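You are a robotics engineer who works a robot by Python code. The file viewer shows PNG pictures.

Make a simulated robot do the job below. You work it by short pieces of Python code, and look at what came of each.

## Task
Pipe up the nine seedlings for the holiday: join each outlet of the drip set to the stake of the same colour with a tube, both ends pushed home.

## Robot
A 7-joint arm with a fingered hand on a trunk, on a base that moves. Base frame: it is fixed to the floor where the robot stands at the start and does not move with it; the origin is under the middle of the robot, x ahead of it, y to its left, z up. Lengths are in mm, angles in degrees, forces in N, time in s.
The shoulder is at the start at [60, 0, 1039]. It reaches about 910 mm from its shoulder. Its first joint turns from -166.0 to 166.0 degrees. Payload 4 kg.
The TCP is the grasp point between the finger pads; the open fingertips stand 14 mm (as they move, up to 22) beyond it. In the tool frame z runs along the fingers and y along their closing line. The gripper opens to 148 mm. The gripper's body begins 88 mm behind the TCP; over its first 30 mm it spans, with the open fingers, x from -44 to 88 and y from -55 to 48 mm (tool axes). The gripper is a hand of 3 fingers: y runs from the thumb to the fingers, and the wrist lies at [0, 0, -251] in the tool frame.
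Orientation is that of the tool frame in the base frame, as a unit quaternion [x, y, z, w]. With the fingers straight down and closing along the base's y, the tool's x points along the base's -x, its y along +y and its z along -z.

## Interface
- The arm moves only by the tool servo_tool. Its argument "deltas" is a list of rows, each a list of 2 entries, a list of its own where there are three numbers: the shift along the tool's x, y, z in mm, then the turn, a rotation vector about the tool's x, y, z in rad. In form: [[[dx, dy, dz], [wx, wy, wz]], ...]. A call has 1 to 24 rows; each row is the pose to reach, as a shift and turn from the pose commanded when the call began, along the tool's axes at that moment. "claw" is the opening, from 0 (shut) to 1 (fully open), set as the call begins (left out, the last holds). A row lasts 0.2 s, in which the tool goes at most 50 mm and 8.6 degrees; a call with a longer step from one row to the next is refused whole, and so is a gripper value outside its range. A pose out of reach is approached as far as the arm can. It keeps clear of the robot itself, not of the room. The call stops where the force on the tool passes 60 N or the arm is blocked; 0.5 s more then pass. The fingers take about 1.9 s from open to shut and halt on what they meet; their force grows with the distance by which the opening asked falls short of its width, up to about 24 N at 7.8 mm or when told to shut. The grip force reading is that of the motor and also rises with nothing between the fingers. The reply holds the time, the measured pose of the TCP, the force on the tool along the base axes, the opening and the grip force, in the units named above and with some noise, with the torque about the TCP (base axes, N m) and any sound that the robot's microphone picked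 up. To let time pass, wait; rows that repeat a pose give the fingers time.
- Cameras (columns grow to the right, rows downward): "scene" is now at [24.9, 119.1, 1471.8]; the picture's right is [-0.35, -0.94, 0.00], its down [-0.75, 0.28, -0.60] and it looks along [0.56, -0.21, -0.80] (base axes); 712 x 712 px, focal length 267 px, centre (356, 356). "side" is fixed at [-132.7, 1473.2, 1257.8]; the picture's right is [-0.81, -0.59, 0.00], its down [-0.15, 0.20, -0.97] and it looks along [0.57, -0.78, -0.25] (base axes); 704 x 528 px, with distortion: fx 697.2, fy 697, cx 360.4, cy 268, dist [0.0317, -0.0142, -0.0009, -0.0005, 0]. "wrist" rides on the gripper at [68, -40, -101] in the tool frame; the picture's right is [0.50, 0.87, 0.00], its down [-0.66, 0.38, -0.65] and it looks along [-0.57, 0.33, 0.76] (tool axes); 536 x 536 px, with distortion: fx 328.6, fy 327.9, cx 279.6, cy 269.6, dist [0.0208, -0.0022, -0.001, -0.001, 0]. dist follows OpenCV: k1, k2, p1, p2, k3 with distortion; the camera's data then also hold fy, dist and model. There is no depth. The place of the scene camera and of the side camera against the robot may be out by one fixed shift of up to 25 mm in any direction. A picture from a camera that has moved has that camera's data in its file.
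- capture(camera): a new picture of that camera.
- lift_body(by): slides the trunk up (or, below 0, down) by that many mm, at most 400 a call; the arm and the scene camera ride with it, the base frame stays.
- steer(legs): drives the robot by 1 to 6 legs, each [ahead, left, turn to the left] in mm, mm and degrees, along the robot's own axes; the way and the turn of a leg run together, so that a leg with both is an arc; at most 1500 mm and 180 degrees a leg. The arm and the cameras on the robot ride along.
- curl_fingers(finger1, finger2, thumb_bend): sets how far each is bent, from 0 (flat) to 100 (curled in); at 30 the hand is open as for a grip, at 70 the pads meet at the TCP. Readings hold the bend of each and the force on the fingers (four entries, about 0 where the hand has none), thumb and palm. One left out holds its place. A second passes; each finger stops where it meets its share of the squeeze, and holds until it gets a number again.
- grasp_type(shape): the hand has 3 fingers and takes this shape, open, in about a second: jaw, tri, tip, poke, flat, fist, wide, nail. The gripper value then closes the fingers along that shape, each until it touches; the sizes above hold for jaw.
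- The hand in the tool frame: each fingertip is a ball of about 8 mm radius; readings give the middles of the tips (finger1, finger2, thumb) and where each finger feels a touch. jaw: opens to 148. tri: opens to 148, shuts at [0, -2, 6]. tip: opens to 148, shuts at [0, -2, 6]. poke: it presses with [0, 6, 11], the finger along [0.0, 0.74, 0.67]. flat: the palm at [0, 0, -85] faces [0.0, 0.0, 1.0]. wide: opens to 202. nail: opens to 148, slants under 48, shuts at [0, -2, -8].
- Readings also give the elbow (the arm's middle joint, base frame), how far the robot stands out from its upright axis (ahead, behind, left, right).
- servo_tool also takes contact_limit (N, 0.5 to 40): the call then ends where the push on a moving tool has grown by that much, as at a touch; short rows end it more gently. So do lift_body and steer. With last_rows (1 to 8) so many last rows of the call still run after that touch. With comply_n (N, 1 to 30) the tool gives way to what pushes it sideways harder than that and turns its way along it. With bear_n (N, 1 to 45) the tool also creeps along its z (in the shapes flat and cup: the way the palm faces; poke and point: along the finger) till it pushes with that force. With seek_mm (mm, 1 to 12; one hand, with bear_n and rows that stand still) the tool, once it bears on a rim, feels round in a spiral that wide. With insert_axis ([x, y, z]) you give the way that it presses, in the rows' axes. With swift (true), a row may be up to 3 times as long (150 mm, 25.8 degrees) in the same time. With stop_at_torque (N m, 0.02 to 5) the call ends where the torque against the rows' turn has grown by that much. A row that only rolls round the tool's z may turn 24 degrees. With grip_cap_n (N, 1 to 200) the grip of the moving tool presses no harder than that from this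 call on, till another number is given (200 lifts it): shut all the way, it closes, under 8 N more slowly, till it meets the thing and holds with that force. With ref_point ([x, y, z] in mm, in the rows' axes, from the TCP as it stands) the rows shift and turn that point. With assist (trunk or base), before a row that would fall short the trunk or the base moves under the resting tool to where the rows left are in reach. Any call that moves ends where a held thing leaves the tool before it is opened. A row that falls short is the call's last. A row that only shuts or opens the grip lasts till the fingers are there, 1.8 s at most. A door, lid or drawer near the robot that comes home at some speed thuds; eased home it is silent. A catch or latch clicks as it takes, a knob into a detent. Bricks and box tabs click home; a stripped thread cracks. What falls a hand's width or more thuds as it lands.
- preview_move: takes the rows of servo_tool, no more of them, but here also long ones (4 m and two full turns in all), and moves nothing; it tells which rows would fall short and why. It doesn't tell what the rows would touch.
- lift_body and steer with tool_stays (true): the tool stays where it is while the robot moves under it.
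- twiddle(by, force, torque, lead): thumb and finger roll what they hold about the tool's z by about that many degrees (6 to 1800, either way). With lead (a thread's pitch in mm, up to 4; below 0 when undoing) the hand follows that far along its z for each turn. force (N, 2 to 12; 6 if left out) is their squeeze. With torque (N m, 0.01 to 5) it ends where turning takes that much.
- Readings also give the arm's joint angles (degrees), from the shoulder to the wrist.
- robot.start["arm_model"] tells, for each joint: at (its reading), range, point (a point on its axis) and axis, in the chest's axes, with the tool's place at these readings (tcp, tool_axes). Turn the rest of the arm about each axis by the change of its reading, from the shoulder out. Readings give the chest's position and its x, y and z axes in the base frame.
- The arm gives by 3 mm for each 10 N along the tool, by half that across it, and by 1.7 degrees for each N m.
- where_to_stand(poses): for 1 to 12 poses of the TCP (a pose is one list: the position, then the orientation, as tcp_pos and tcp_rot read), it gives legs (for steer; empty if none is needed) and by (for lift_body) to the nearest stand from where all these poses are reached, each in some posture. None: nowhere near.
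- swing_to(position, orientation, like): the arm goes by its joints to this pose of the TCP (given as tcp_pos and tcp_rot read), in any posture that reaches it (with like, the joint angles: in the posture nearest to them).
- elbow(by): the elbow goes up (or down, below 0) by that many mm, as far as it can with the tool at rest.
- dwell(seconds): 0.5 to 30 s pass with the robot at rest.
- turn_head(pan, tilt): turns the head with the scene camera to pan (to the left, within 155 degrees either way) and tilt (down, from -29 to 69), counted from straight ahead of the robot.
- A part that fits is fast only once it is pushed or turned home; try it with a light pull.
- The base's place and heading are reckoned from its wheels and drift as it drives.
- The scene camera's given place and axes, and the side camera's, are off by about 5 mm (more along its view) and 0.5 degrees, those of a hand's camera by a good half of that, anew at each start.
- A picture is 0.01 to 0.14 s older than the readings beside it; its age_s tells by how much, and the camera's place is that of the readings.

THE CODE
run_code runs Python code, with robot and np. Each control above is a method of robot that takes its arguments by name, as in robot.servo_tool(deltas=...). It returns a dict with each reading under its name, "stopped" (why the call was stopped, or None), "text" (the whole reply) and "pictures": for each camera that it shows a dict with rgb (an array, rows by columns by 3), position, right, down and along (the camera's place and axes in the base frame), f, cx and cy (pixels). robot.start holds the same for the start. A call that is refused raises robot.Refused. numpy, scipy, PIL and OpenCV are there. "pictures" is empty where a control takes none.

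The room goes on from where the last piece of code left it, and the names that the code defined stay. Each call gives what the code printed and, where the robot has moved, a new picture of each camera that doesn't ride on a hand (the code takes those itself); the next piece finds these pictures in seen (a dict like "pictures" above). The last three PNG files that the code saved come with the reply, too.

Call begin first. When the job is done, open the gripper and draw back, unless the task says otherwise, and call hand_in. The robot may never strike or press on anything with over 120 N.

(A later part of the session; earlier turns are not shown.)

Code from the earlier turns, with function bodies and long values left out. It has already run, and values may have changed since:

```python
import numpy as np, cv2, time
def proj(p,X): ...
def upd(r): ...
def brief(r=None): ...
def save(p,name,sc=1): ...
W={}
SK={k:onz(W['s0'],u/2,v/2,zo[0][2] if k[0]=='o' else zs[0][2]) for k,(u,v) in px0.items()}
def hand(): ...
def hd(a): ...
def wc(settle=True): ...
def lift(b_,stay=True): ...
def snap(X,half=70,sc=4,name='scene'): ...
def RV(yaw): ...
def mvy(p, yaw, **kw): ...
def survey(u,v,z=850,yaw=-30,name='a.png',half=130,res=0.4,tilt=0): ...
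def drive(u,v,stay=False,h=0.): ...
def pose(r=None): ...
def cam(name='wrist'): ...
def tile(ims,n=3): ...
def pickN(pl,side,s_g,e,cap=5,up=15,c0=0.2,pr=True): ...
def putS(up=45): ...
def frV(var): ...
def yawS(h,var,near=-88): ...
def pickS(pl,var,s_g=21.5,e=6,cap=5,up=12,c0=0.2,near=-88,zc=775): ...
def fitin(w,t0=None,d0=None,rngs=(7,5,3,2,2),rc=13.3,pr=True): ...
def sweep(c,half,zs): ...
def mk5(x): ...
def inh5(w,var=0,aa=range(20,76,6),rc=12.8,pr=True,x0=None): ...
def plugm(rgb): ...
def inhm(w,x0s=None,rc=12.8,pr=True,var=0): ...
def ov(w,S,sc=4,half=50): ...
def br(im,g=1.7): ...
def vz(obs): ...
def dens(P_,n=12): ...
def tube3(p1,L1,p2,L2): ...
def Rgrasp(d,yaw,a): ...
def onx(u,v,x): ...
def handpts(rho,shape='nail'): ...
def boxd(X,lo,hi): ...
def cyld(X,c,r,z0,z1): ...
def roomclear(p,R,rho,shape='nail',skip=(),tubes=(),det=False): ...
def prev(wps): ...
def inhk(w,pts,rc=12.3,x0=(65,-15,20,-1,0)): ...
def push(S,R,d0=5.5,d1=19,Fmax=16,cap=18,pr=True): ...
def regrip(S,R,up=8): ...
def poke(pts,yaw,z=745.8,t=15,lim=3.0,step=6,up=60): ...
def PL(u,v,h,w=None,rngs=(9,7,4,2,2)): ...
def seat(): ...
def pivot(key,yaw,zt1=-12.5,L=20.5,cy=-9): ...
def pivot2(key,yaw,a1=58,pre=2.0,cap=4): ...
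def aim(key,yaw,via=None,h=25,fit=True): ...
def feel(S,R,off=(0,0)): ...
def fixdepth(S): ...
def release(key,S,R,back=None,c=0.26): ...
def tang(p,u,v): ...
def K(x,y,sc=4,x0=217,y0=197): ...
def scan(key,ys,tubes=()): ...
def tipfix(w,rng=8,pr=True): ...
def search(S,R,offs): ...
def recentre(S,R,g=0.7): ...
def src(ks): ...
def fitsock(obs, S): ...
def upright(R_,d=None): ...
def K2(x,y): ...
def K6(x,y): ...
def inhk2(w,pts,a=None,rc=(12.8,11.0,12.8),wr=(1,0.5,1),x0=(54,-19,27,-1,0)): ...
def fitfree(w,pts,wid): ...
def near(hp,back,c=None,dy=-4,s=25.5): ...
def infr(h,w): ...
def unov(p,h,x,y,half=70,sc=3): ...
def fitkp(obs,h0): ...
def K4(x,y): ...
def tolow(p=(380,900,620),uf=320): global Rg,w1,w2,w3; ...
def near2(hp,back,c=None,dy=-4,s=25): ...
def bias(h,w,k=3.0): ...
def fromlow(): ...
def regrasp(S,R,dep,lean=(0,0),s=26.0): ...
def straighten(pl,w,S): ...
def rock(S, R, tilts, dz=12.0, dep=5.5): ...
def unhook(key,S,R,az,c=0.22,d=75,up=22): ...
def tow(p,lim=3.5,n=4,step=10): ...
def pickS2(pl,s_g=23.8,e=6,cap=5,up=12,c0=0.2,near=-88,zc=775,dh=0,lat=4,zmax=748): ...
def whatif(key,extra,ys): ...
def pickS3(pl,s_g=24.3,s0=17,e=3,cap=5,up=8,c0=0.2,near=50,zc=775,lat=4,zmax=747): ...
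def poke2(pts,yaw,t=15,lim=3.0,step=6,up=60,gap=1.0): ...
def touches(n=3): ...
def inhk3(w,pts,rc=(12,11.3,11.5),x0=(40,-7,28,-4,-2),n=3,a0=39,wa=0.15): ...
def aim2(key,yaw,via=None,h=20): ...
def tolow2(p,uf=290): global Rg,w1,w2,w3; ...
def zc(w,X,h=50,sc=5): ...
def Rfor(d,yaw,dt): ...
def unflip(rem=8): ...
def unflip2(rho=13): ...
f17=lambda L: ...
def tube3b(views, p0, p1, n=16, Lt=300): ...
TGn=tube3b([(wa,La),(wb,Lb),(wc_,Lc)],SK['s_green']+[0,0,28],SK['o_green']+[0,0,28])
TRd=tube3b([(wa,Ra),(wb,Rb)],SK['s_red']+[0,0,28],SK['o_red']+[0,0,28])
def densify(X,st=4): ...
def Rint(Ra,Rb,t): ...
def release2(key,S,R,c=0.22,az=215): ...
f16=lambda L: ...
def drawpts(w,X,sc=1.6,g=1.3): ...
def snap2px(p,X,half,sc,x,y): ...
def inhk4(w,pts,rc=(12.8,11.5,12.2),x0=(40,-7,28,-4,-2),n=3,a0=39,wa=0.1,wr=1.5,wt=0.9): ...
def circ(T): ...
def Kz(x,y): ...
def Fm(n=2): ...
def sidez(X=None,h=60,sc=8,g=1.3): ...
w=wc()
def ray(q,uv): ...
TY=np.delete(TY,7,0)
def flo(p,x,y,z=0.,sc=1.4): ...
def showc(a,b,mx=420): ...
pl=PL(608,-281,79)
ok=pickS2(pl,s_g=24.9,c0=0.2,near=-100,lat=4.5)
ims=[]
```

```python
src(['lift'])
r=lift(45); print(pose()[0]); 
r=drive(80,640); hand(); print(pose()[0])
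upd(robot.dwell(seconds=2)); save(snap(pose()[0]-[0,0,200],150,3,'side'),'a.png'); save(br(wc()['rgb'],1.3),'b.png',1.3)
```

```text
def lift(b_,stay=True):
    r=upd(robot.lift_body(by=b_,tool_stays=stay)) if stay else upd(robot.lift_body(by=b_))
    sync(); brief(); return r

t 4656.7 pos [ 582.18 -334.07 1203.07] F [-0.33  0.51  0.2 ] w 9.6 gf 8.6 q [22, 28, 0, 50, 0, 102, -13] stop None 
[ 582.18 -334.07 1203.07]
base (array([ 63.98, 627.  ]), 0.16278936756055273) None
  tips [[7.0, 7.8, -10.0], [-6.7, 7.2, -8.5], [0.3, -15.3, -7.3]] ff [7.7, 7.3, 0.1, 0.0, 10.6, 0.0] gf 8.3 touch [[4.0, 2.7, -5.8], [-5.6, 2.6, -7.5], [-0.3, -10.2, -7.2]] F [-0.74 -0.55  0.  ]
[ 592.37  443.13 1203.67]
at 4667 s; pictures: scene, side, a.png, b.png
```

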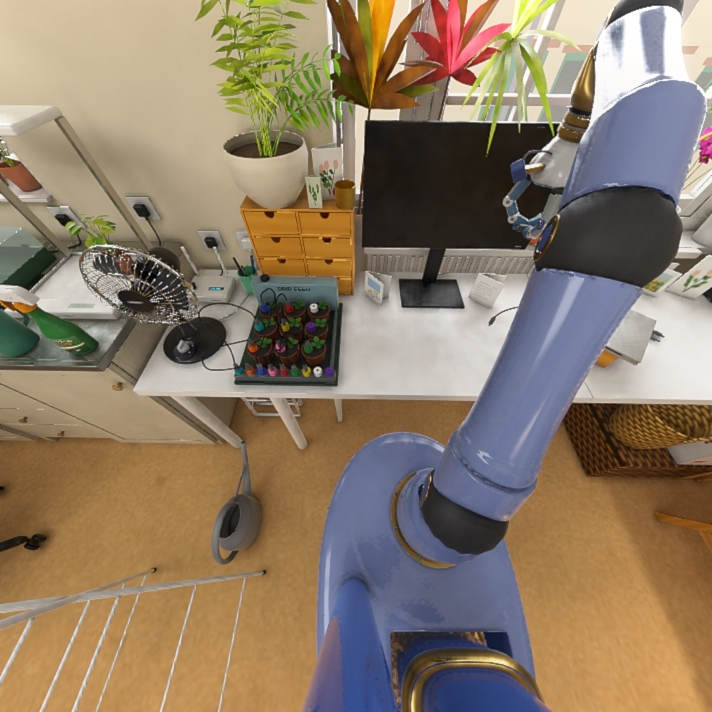

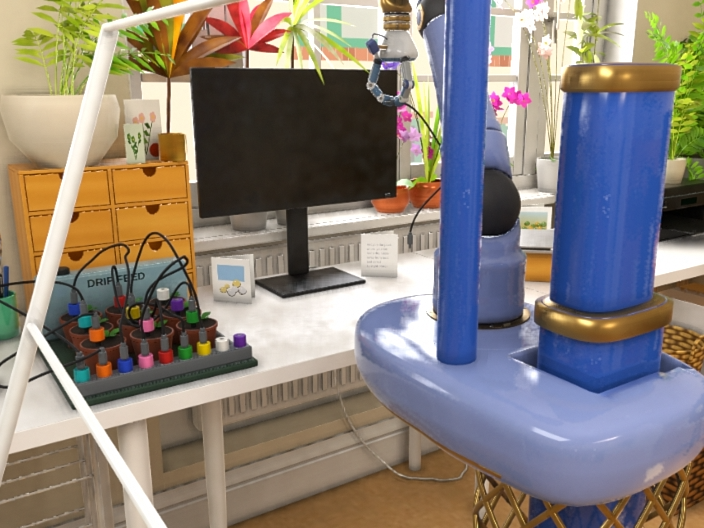

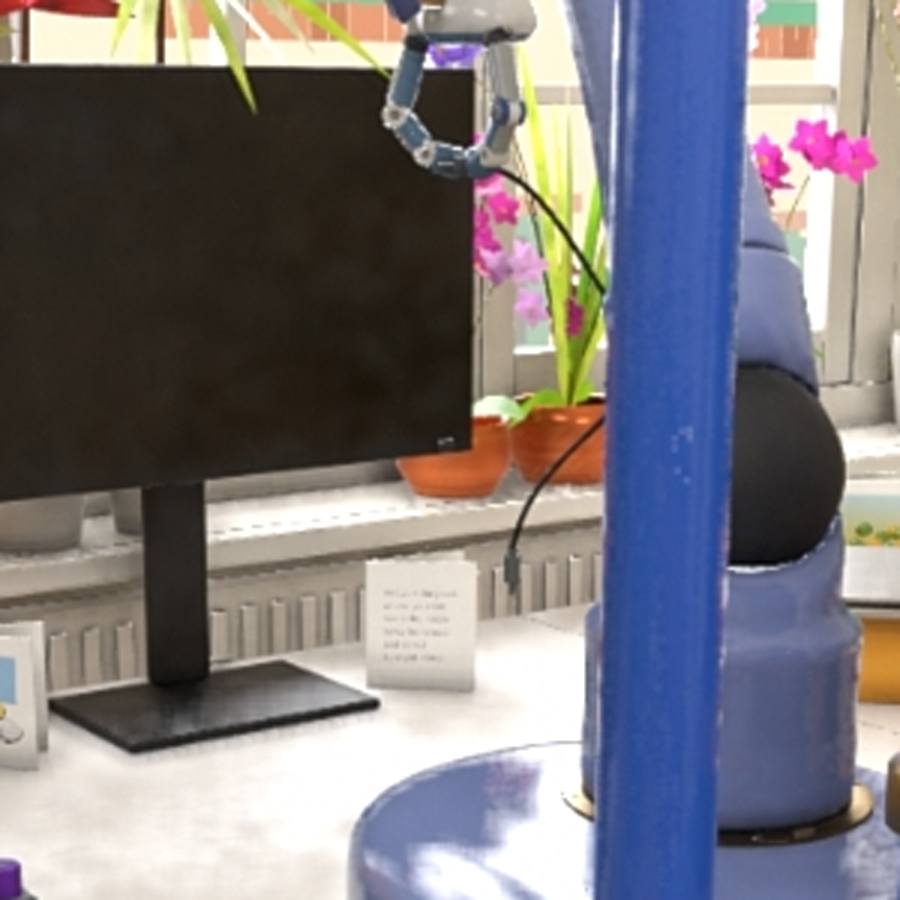

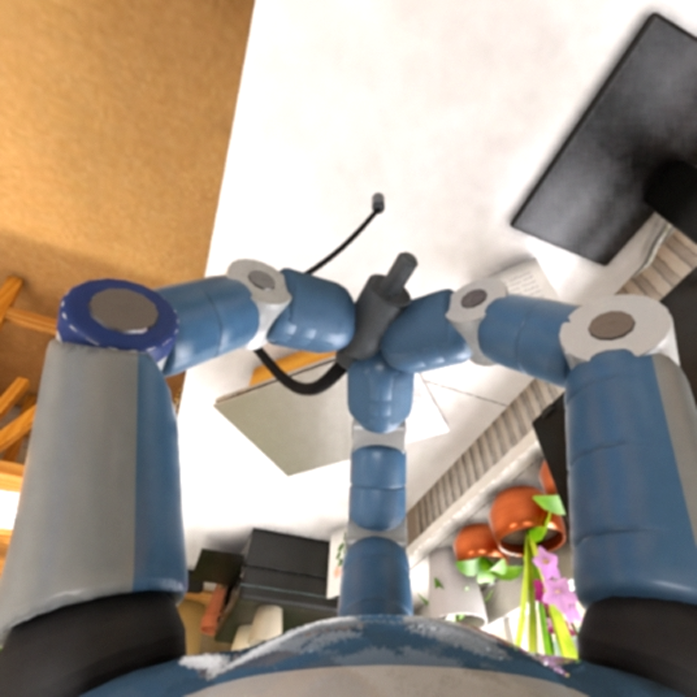

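```python
ims=[]
mvy([590,480,1110],-100,step=12,quiet=True); lift(-45)
mvy([590,490,1060],-100,step=8,quiet=True); ims.append(snap([600,450,800],60,5))
mvy([615,490,960],-100,step=10,quiet=True); ims.append(br(wc()['rgb'],1.2))
mvy([665,500,850],-90,step=10,quiet=True); ims.append(br(wc()['rgb'],1.2))
mvy([680,540,795],-80,step=10,quiet=True); ims.append(br(wc()['rgb'],1.2)); hand()
save(tile([cv2.resize(i_,(536,536)) for i_ in ims],2),'a.png')
```

```text
t 4671.3 pos [ 588.52  478.91 1111.47] F [-0.8   0.08 -0.8 ] w 8.8 gf 8.1 q [19, 22, 1, 68, 0, 90, -8] stop None 
  tips [[7.0, 7.8, -10.0], [-6.7, 7.2, -8.5], [-0.1, -14.8, -7.5]] ff [9.1, 6.7, 0.0, 0.0, 10.9, 0.0] gf 8.4 touch [[3.5, 2.5, -6.0], [-3.8, 2.9, -5.3], [0.4, -9.6, -6.7]] F [0.23 0.21 0.4 ]
at 4685 s; pictures: scene, side, a.png
```

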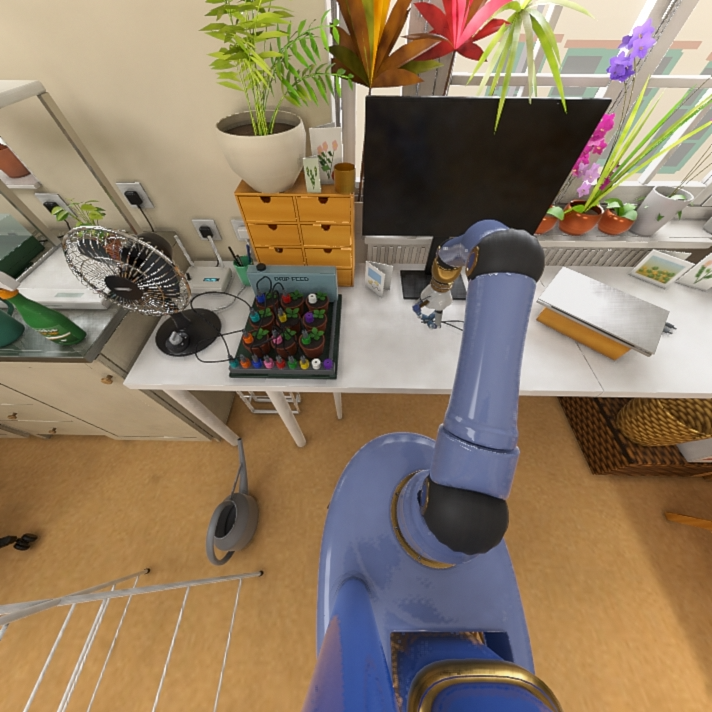

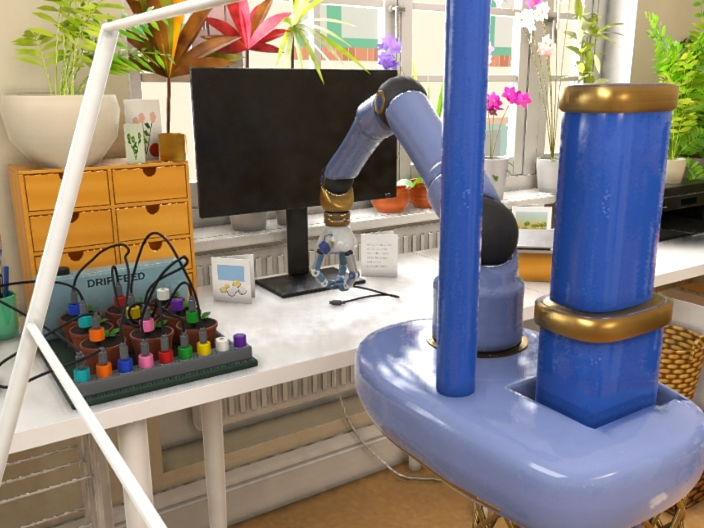

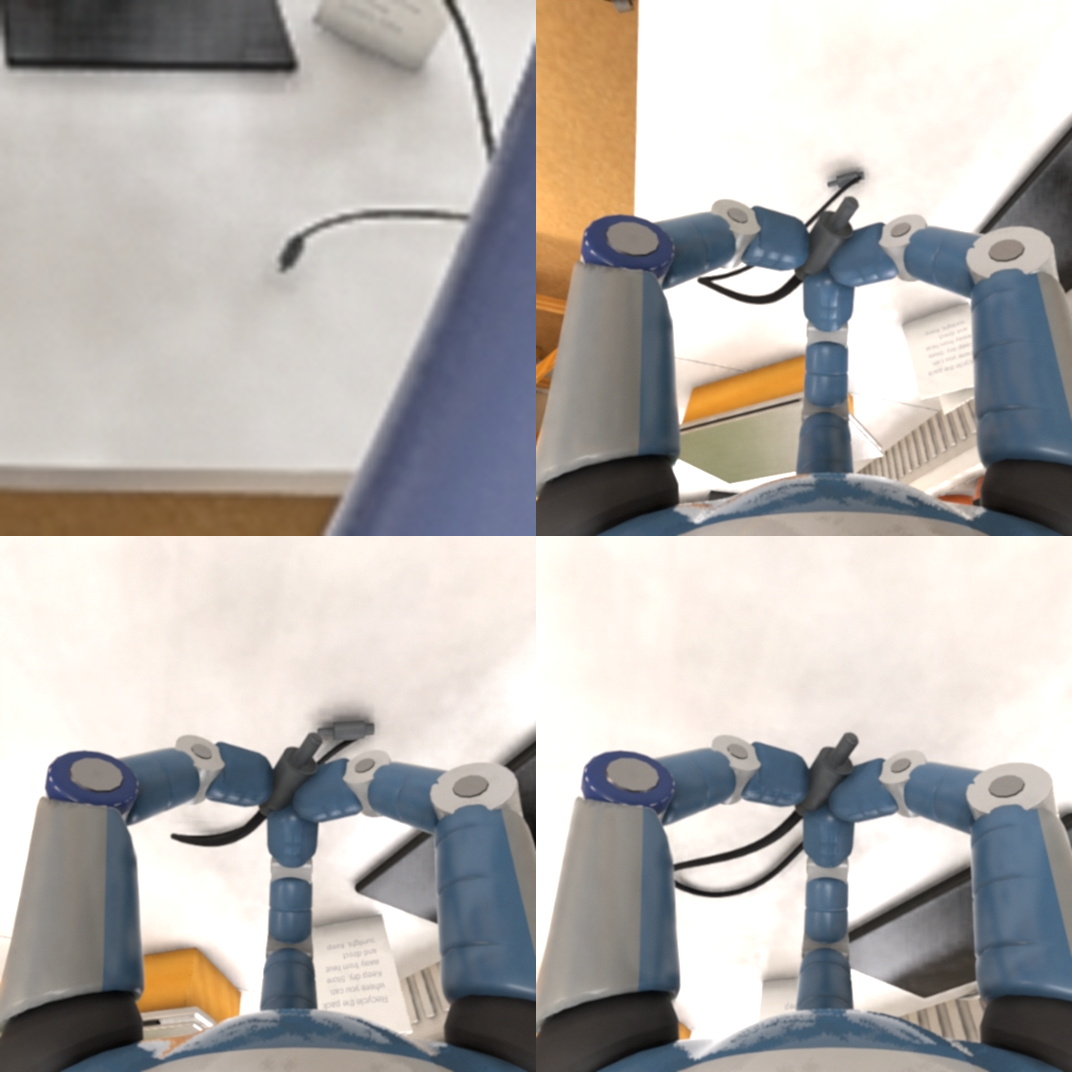

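```python
mvy([640,520,800],-85,step=8,quiet=True); i1=br(wc()['rgb'],1.2)
mvy([600,500,765],-90,step=8,quiet=True); i2=br(wc()['rgb'],1.2); hand()
save(tile([i1,i2],2),'a.png'); save(snap([620,450,750],55,8,'side'),'b.png')
```

```text
tips [[7.0, 7.8, -10.0], [-6.7, 7.2, -8.5], [-0.1, -14.8, -7.5]] ff [9.2, 7.0, 0.1, 0.1, 10.8, 0.0] gf 8.7 touch [[3.2, 1.9, -4.9], [-3.9, 2.9, -4.3], [0.9, -10.2, -6.8]] F [ 0.53 -0.97  0.3 ]
at 4691 s; pictures: scene, side, a.png, b.png
```

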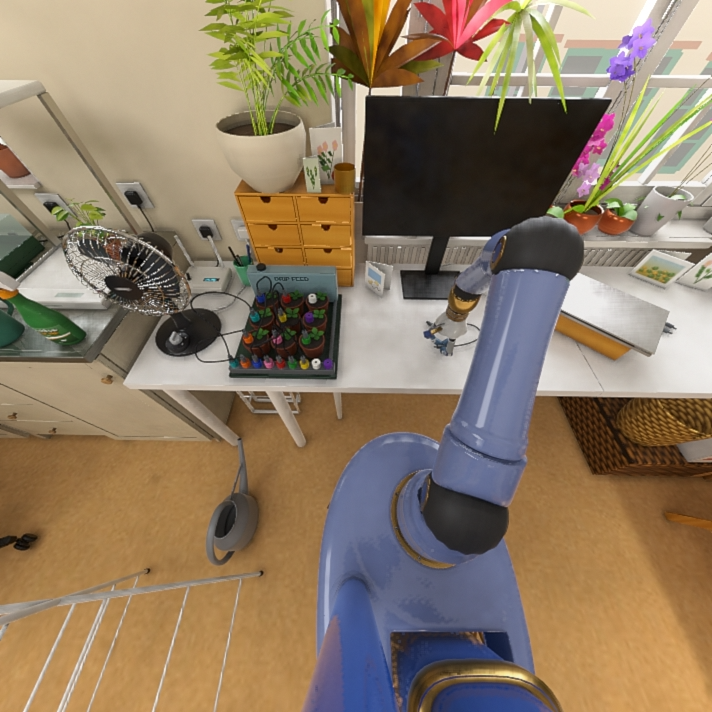

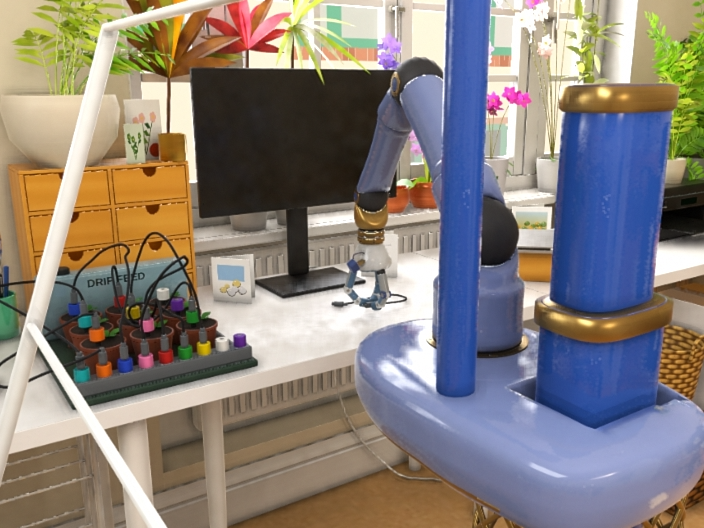

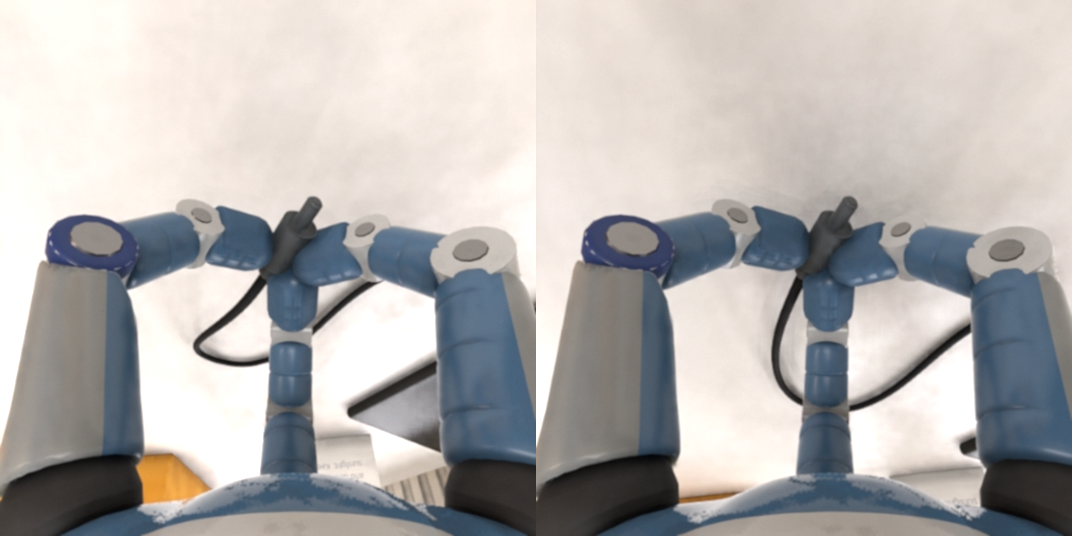

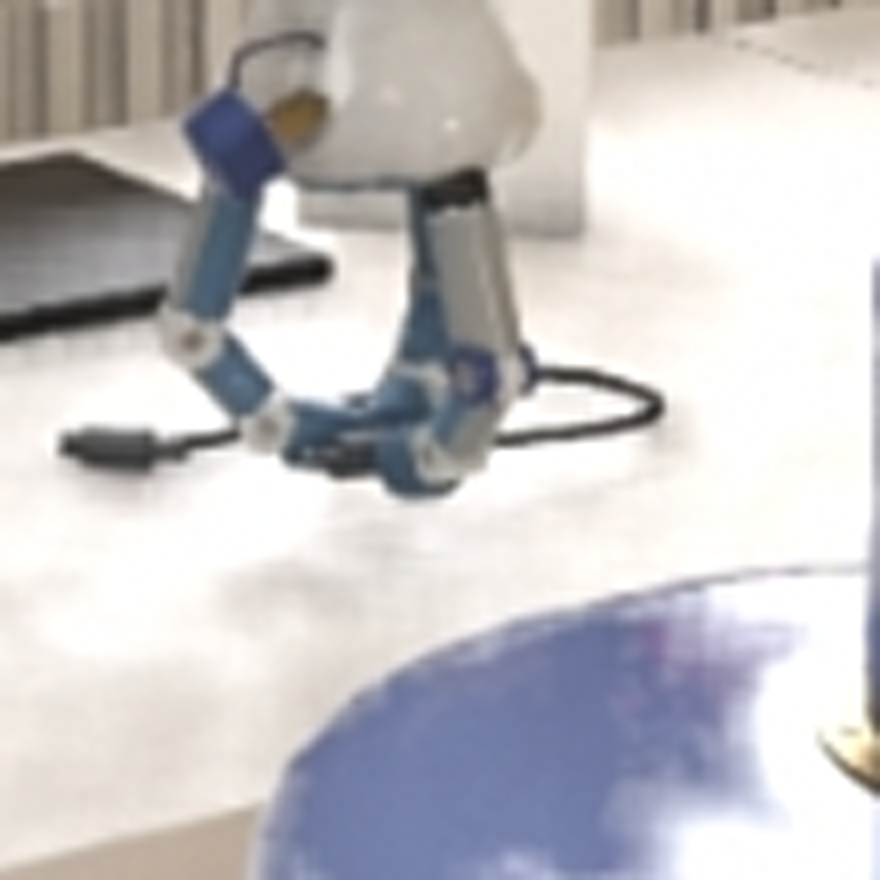

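```python
putS(45)
survey(650,480,z=880,yaw=-60,half=160,res=0.4)
```

```text
t 4696.8 pos [602.14 500.86 736.97] F [0.56 0.47 0.8 ] w 8.4 gf 10.6 q [17, 47, 2, 97, -3, 36, -13] stop stopped in row 8: the force on the tool changed by as much as was asked; the commanded pose now lies on the row's line, as far along as the tool got
at 4704 s; pictures: scene, side, a.png
```

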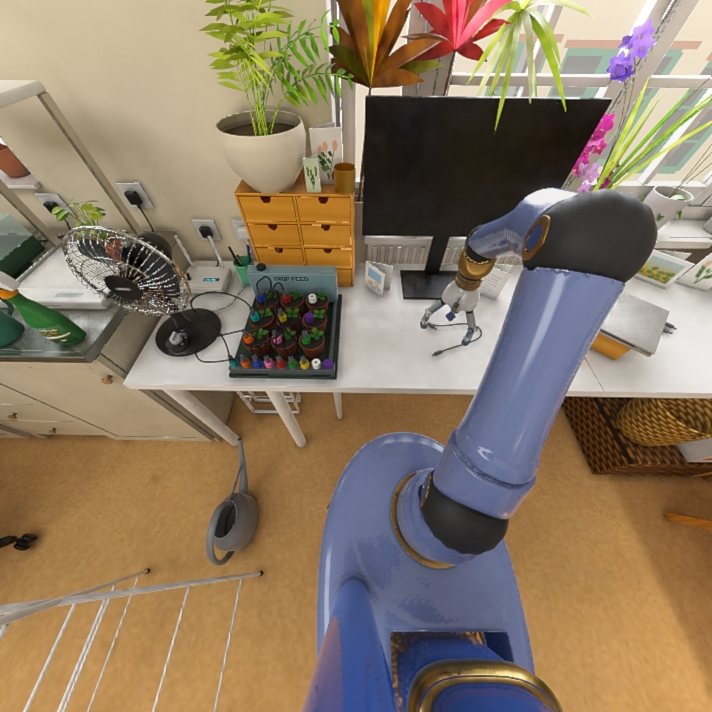

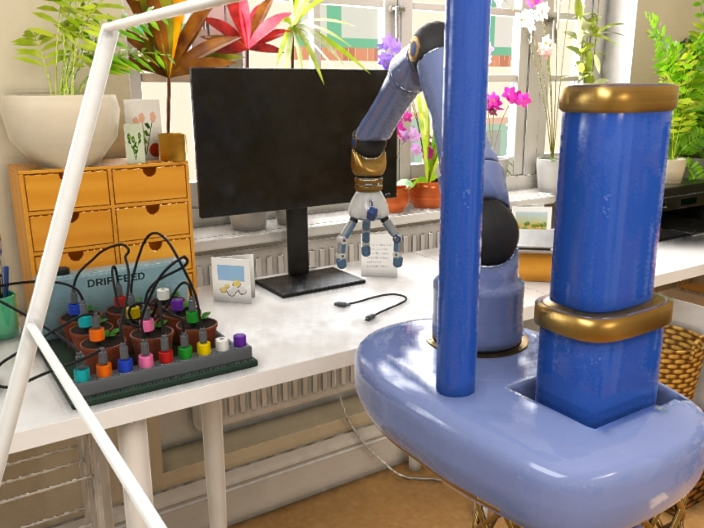

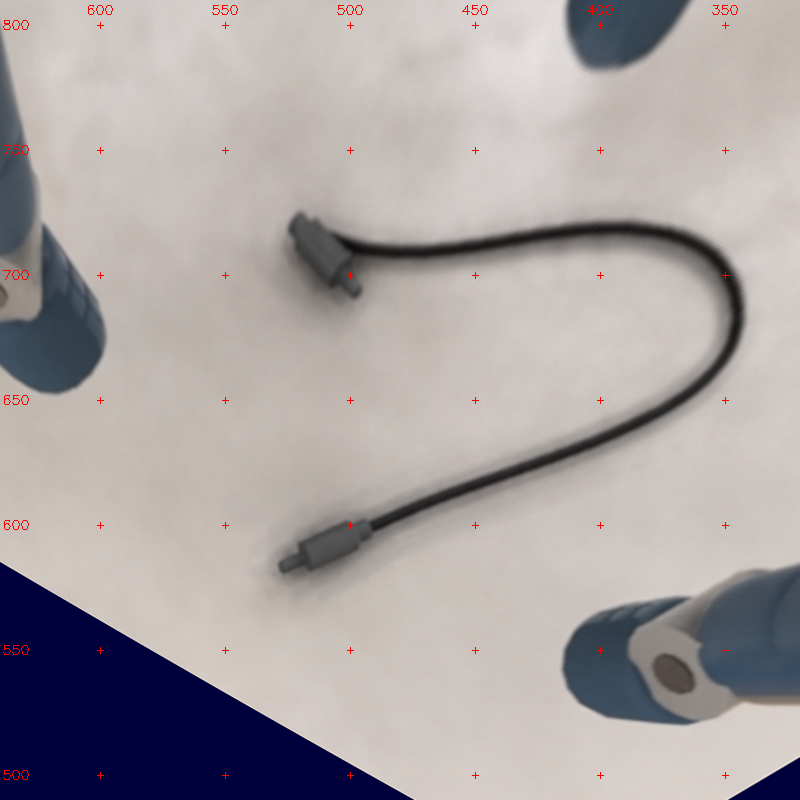

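```python
J=np.array([722,521,0.])
pts=[np.array([696,481,0.]),np.array([698,490,0.])]+[J+34*hd(a_) for a_ in (220,200,180,160,140,120,100)]
print(poke2(pts,-60,lim=3.0,step=5))
survey(690,510,z=860,yaw=-70,half=120,res=0.33)
```

```text
t 4712.9 pos [745.41 510.73 765.87] F [0.15 0.4  0.5 ] w 103.8 gf 0.2 q [23, 58, 14, 71, -2, 42, -45] stop stopped in row 13: the force on the tool changed by as much as was asked; the commanded pose now lies on the row's line, as far along as the tool got 
z 745.7626064984096
None
at 4725 s; pictures: scene, side, a.png
```

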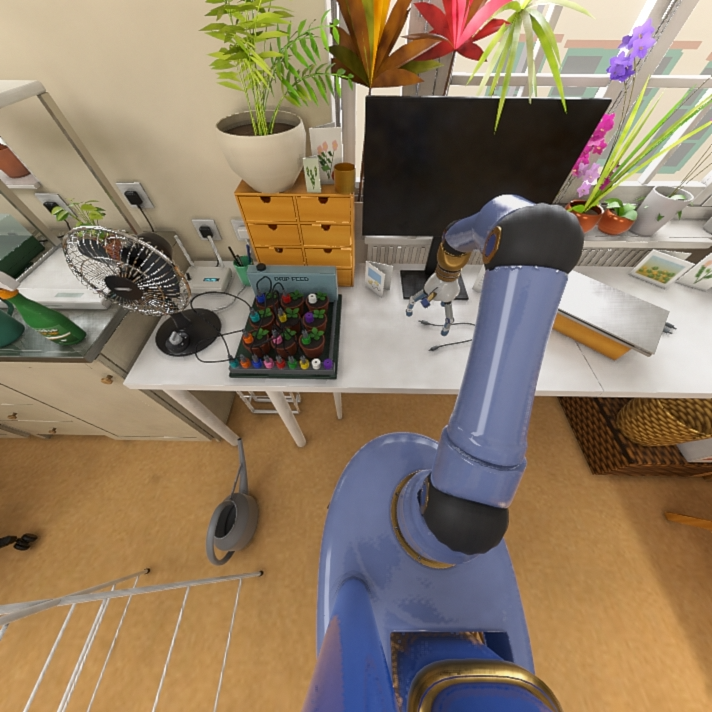

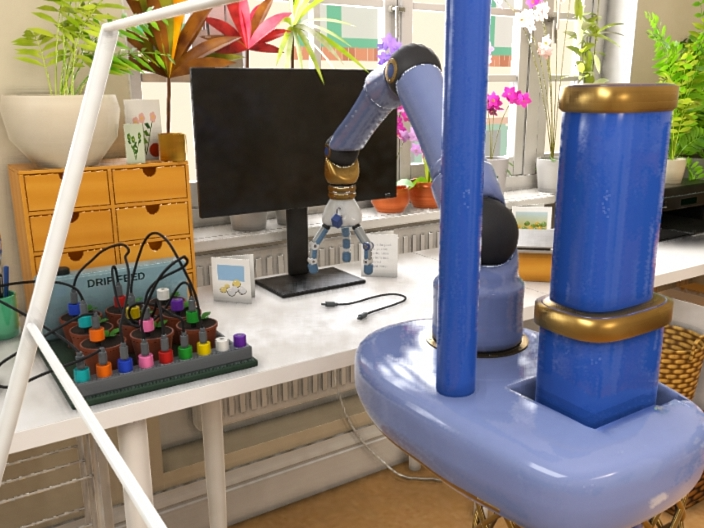

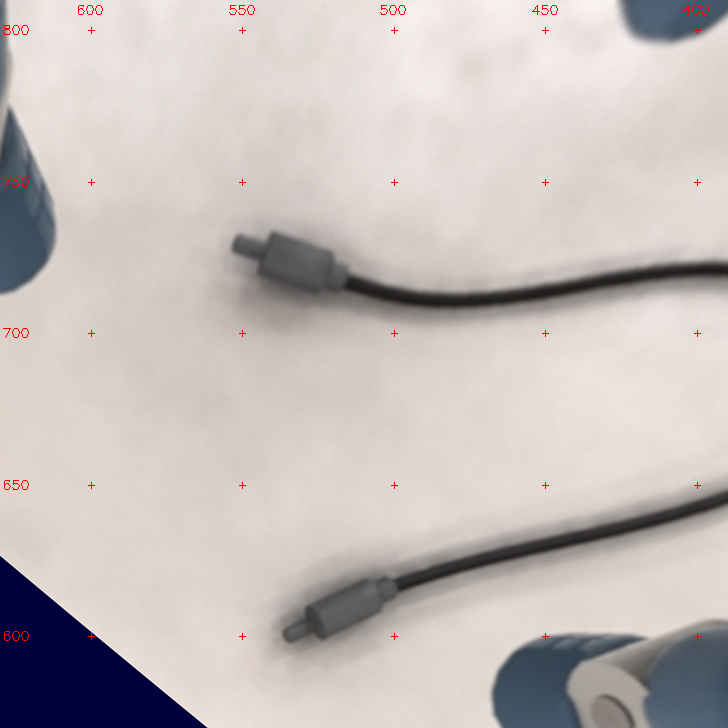

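```python
pl=PL(731,553,72)
ok=pickS2(pl,s_g=24.9,c0=0.2,near=-100,lat=4.5); print(ok)
if ok: save(br(seat(),1.4),'a.png')
brief()
```

```text
plug [730.14 553.18 742.4 ] 70.7 (0.23, [76])
refit [-1.26  0.18  0.  ] 74.0 (0.21, [117])
t 4740.6 pos [726.66 529.24 736.37] F [-0.27 -0.12  1.8 ] w 29.1 gf 0.1 q [13, 64, 2, 62, 5, 54, 1] stop stopped in row 15: the force on the tool changed by as much as was asked; the commanded pose now lies on the row's line, as far along as the tool got 
z1 744.3129532004714
  tips [[19.8, 10.7, -8.0], [-19.2, 11.3, -8.5], [-0.1, -23.4, -8.5]] ff [0.0, 1.7, 0.1, 0.0, 0.0, 0.0] gf 0.1 touch [None, [-20.0, 11.1, -0.8], None] F [-0.27 -0.12  1.8 ]
  tips [[10.9, 7.5, -9.1], [-11.0, 6.3, -10.0], [-0.4, -16.3, -7.8]] ff [2.8, 1.8, 0.1, 0.1, 4.4, 0.0] gf 4.5 touch [[9.7, 2.0, -6.2], [-10.5, 0.8, -7.6], [-0.2, -10.3, -8.5]] F [-0.58  0.07 -0.3 ]
True
  tips [[9.0, 6.9, -8.9], [-9.4, 7.2, -8.8], [-0.5, -14.7, -7.9]] ff [5.8, 5.4, 0.1, 0.0, 9.2, 0.0] gf 8.3 touch [[6.6, 2.0, -4.9], [-8.0, 1.9, -4.0], [-0.7, -9.8, -7.1]] F [-1.32 -0.47 -1.5 ]
t 4750.0 pos [727.16 528.59 752.57] F [-1.32 -0.47 -1.5 ] w 11.2 gf 8.3 q [13, 62, 2, 62, 5, 56, 1] stop None
at 4750 s; pictures: scene, side, p.png, a.png
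```

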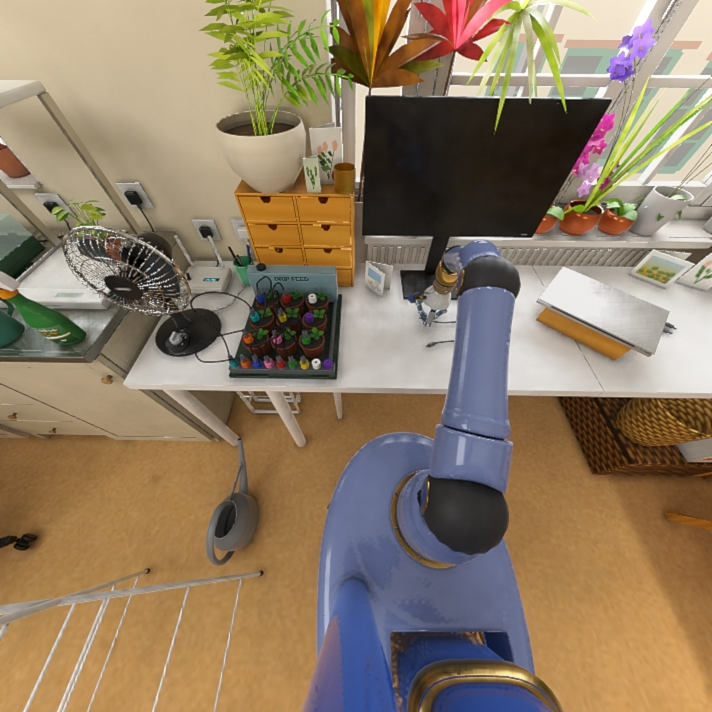

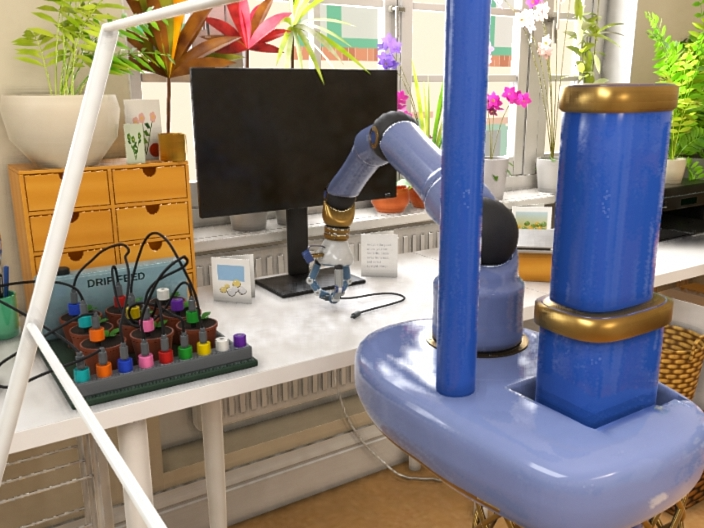

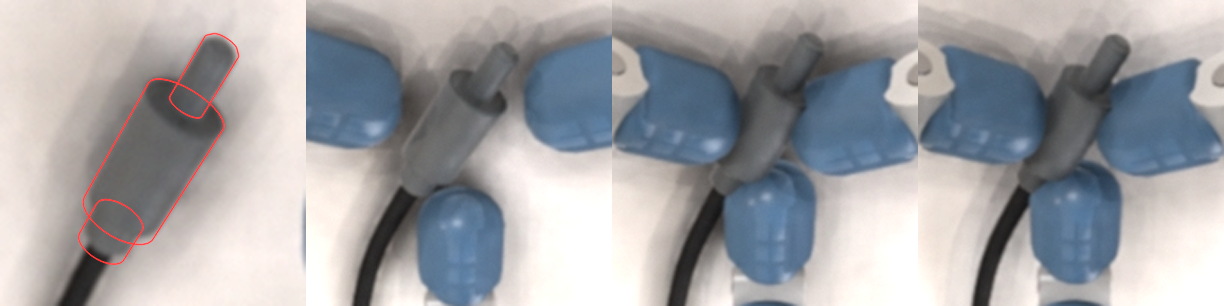

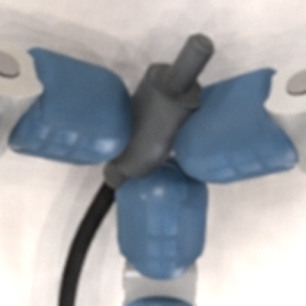

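```python
TB2=densify(np.array([[499,1064,823],[520,1055,870],[570,1040,915],[630,1022,940],[660,1015,950],[690,1040,940],[715,1075,905],[730,1092,867.]]))
TYd=densify(TY)
for key in ('s_purple','s_white'):
    for y_ in (-120,-100,-85,-70,-55,-40,-20,0,20):
        R=RV(y_); o=[roomclear(SK[key]-R@np.array([-20.5,-9,zt]),R,(9,9,15),skip=(key,),tubes=[TB2,TYd,TGn,TRd]) for zt in (0,-17)]
        print(key,y_,o)
save(drawpts(W['t1'],np.r_[TB2,TYd,TGn,TRd]),'a.png'); save(drawpts(W['t2'],np.r_[TB2,TYd,TGn,TRd]),'b.png')
```

```text
s_purple -120 [(-15.9, 'tube0', 52), (-3.1, 'tube2', 34)]
s_purple -100 [(-11.3, 'tube0', 52), (-9.1, 'tube2', 35)]
s_purple -85 [(-5.7, 'tube1', 53), (-0.2, 'tube2', 35)]
s_purple -70 [(-1.4, 'plugs_yellow', 8), (-1.4, 'plugs_yellow', 8)]
s_purple -55 [(-2.8, 'plugs_yellow', 8), (-10.7, 'tube2', 8)]
s_purple -40 [(-2.7, 'tube2', 5), (3.4, 'tube2', 8)]
s_purple -20 [(5.4, 'tube2', 5), (9.4, 'tube2', 10)]
s_purple 0 [(7.0, 'tube2', 9), (3.6, 'tube2', 11)]
s_purple 20 [(-3.5, 'tube2', 9), (-1.9, 'tube2', 10)]
s_white -120 [(-10.1, 'tank', 8), (-10.1, 'tank', 8)]
s_white -100 [(7.3, 'tank', 8), (7.0, 'tube3', 52)]
s_white -85 [(3.9, 'tube0', 52), (8.8, 'tube0', 52)]
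s_white -70 [(-1.2, 'plugs_red', 8), (-1.2, 'plugs_red', 8)]
s_white -55 [(-2.9, 'plugs_red', 8), (-2.9, 'plugs_red', 8)]
s_white -40 [(11.7, 'tank', 21), (11.7, 'tank', 21)]
s_white -20 [(17.9, 'tank', 21), (14.7, 'pots_white', 13)]
s_white 0 [(27.1, 's_purple', 5), (14.7, 'pots_white', 13)]
s_white 20 [(16.0, 's_purple', 5), (5.4, 's_purple', 6)]
at 4750 s; pictures: a.png, b.png
```

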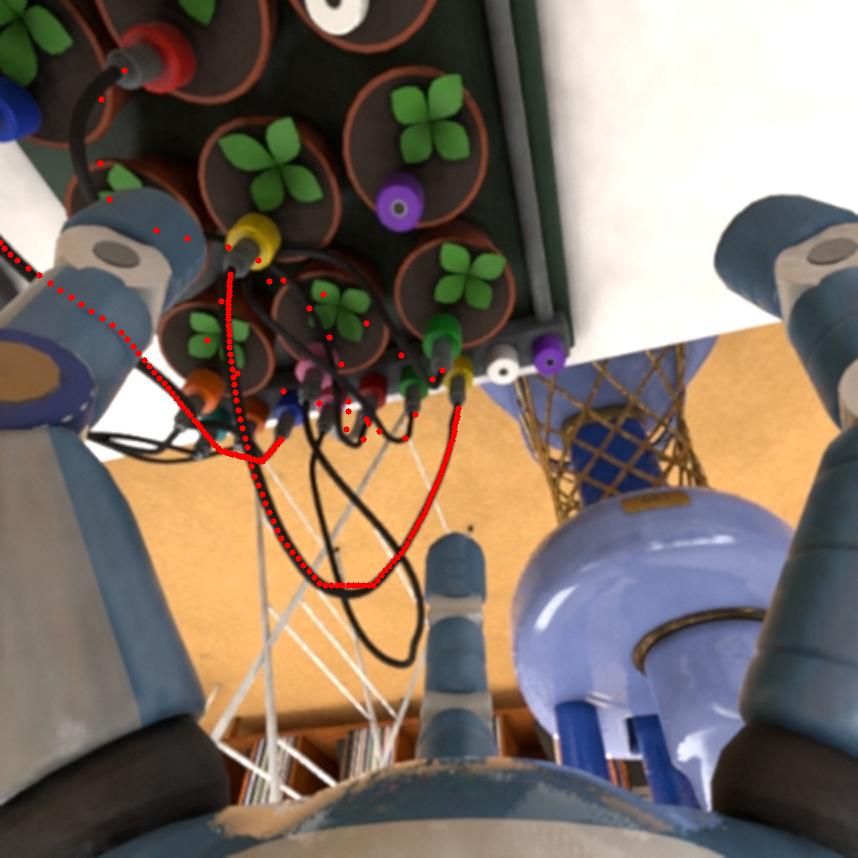

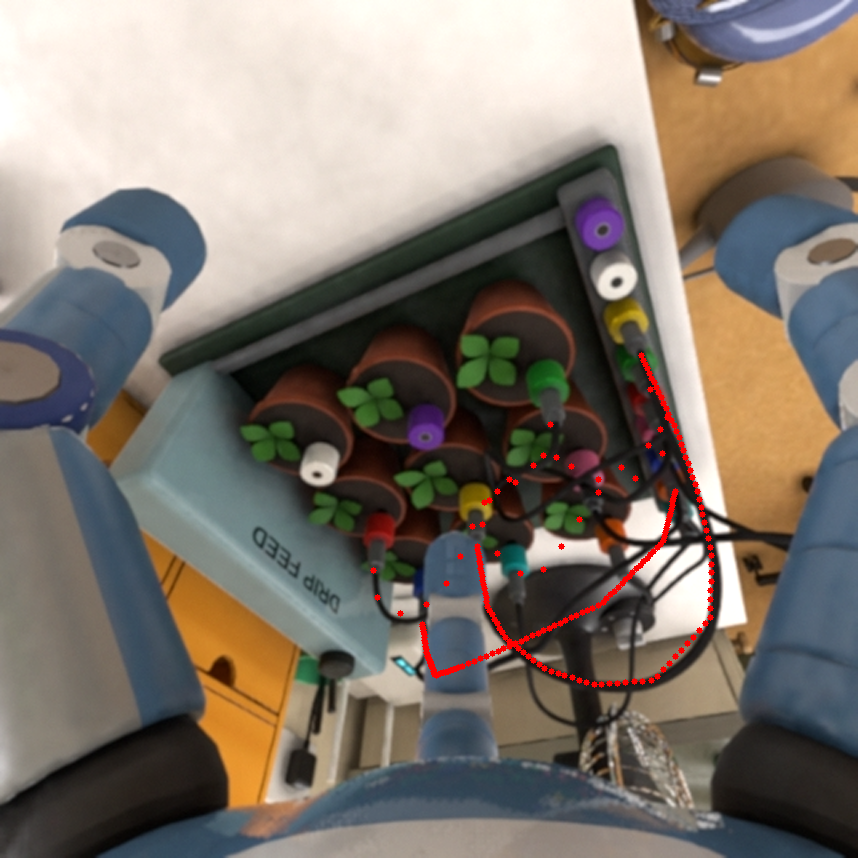

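```python
mvy([700,640,800],-75,step=12,quiet=True)
drive(110,760,stay=True)
mvy([700,730,880],-55,step=15,quiet=True); hand()
p=cam('scene'); X=[SK[k_] for k_ in SK]
im=drawpts(p,X,sc=4); c0=proj(p,[620,950,800])*4; save(im[int(c0[1])-350:int(c0[1])+350,int(c0[0])-400:int(c0[0])+400],'a.png')
w=wc(); save(drawpts(w,X,sc=1.4),'b.png')
```

```text
base (array([112.8 , 760.82]), -0.037210632439446556) None
  tips [[8.0, 8.6, -9.6], [-9.4, 7.2, -8.8], [-0.5, -14.7, -7.9]] ff [6.1, 5.9, 0.1, 0.0, 9.5, 0.0] gf 8.6 touch [[6.9, 2.1, -5.0], [-6.9, 2.1, -3.9], [1.3, -10.2, -7.0]] F [ 0.67 -0.03 -0.8 ]
Traceback (most recent call last):
  File "code540", line 6, in <module>
    w=wc(); save(drawpts(w,X,sc=1.4),'b.png')
                 ~~~~~~~^^^^^^^^^^^^
  File "code448", line 10, in drawpts
    for q in proj(w,np.array(X,float)): cv2.circle(im,(int((q[0]+.5)*sc),int((q[1]+.5)*sc)),3,(255,0,0),-1)
                                        ~~~~~~~~~~^^^^^^^^^^^^^^^^^^^^^^^^^^^^^^^^^^^^^^^^^^^^^^^^^^^^^^^^^
cv2.error: OpenCV(4.12.0) :-1: error: (-5:Bad argument) in function 'circle'
> Overload resolution failed:
>  - Can't parse 'center'. Sequence item with index 0 has a wrong type
>  - Can't parse 'center'. Sequence item with index 0 has a wrong type
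at 4762 s; pictures: scene, side, a.png
```

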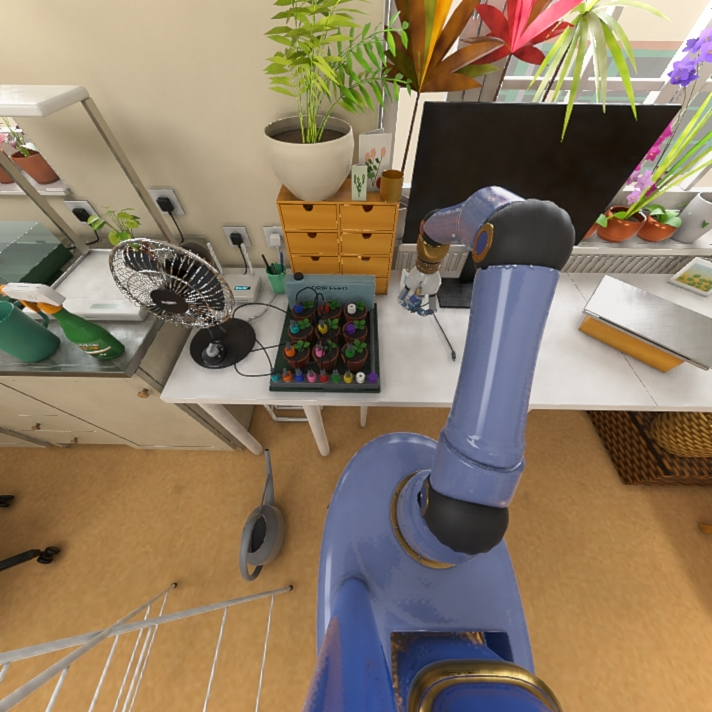

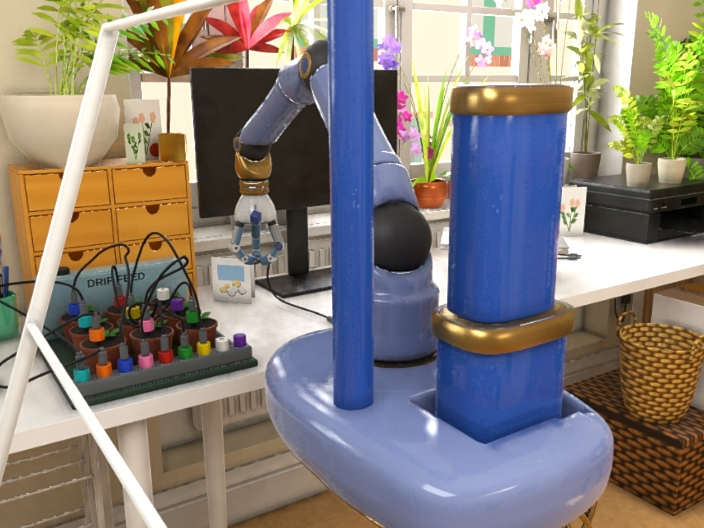

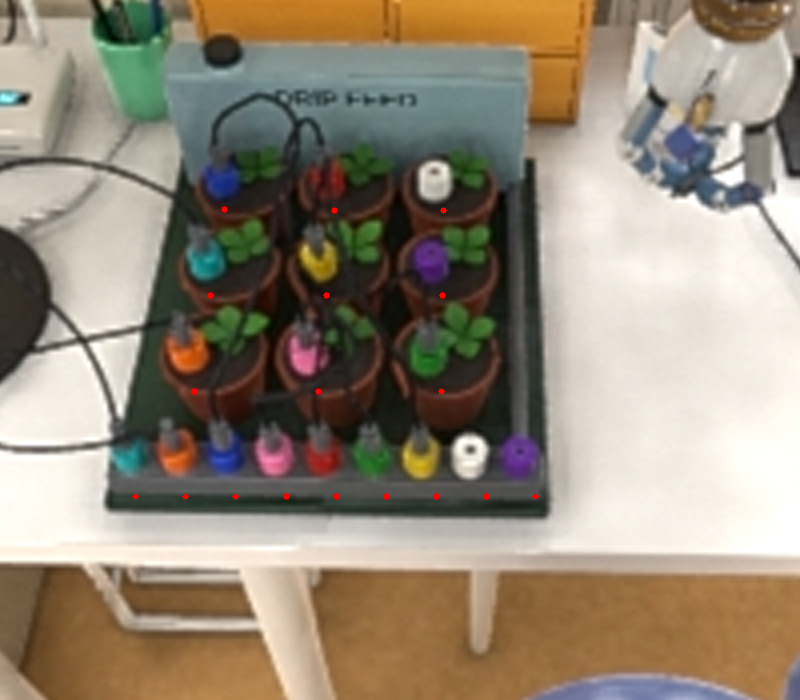

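```python
mvy([670,830,930],-25,step=15,quiet=True); w=wc(); hand()
X=[SK[k_] for k_ in ('s_white','s_purple','s_red','s_yellow')]
print(proj(w,np.array(X))*1.4); save(drawpts(w,X,sc=1.4),'b.png'); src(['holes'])
```

```text
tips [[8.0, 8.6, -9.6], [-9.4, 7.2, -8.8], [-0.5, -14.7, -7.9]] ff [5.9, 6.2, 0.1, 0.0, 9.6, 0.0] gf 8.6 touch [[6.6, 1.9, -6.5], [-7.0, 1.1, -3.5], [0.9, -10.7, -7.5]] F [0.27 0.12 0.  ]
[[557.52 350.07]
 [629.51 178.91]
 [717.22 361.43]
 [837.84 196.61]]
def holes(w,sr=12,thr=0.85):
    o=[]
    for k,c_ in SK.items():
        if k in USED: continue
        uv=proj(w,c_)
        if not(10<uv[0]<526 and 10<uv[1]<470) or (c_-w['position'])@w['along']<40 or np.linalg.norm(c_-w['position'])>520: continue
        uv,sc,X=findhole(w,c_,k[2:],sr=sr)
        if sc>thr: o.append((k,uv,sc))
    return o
at 4770 s; pictures: scene, side, b.png
```

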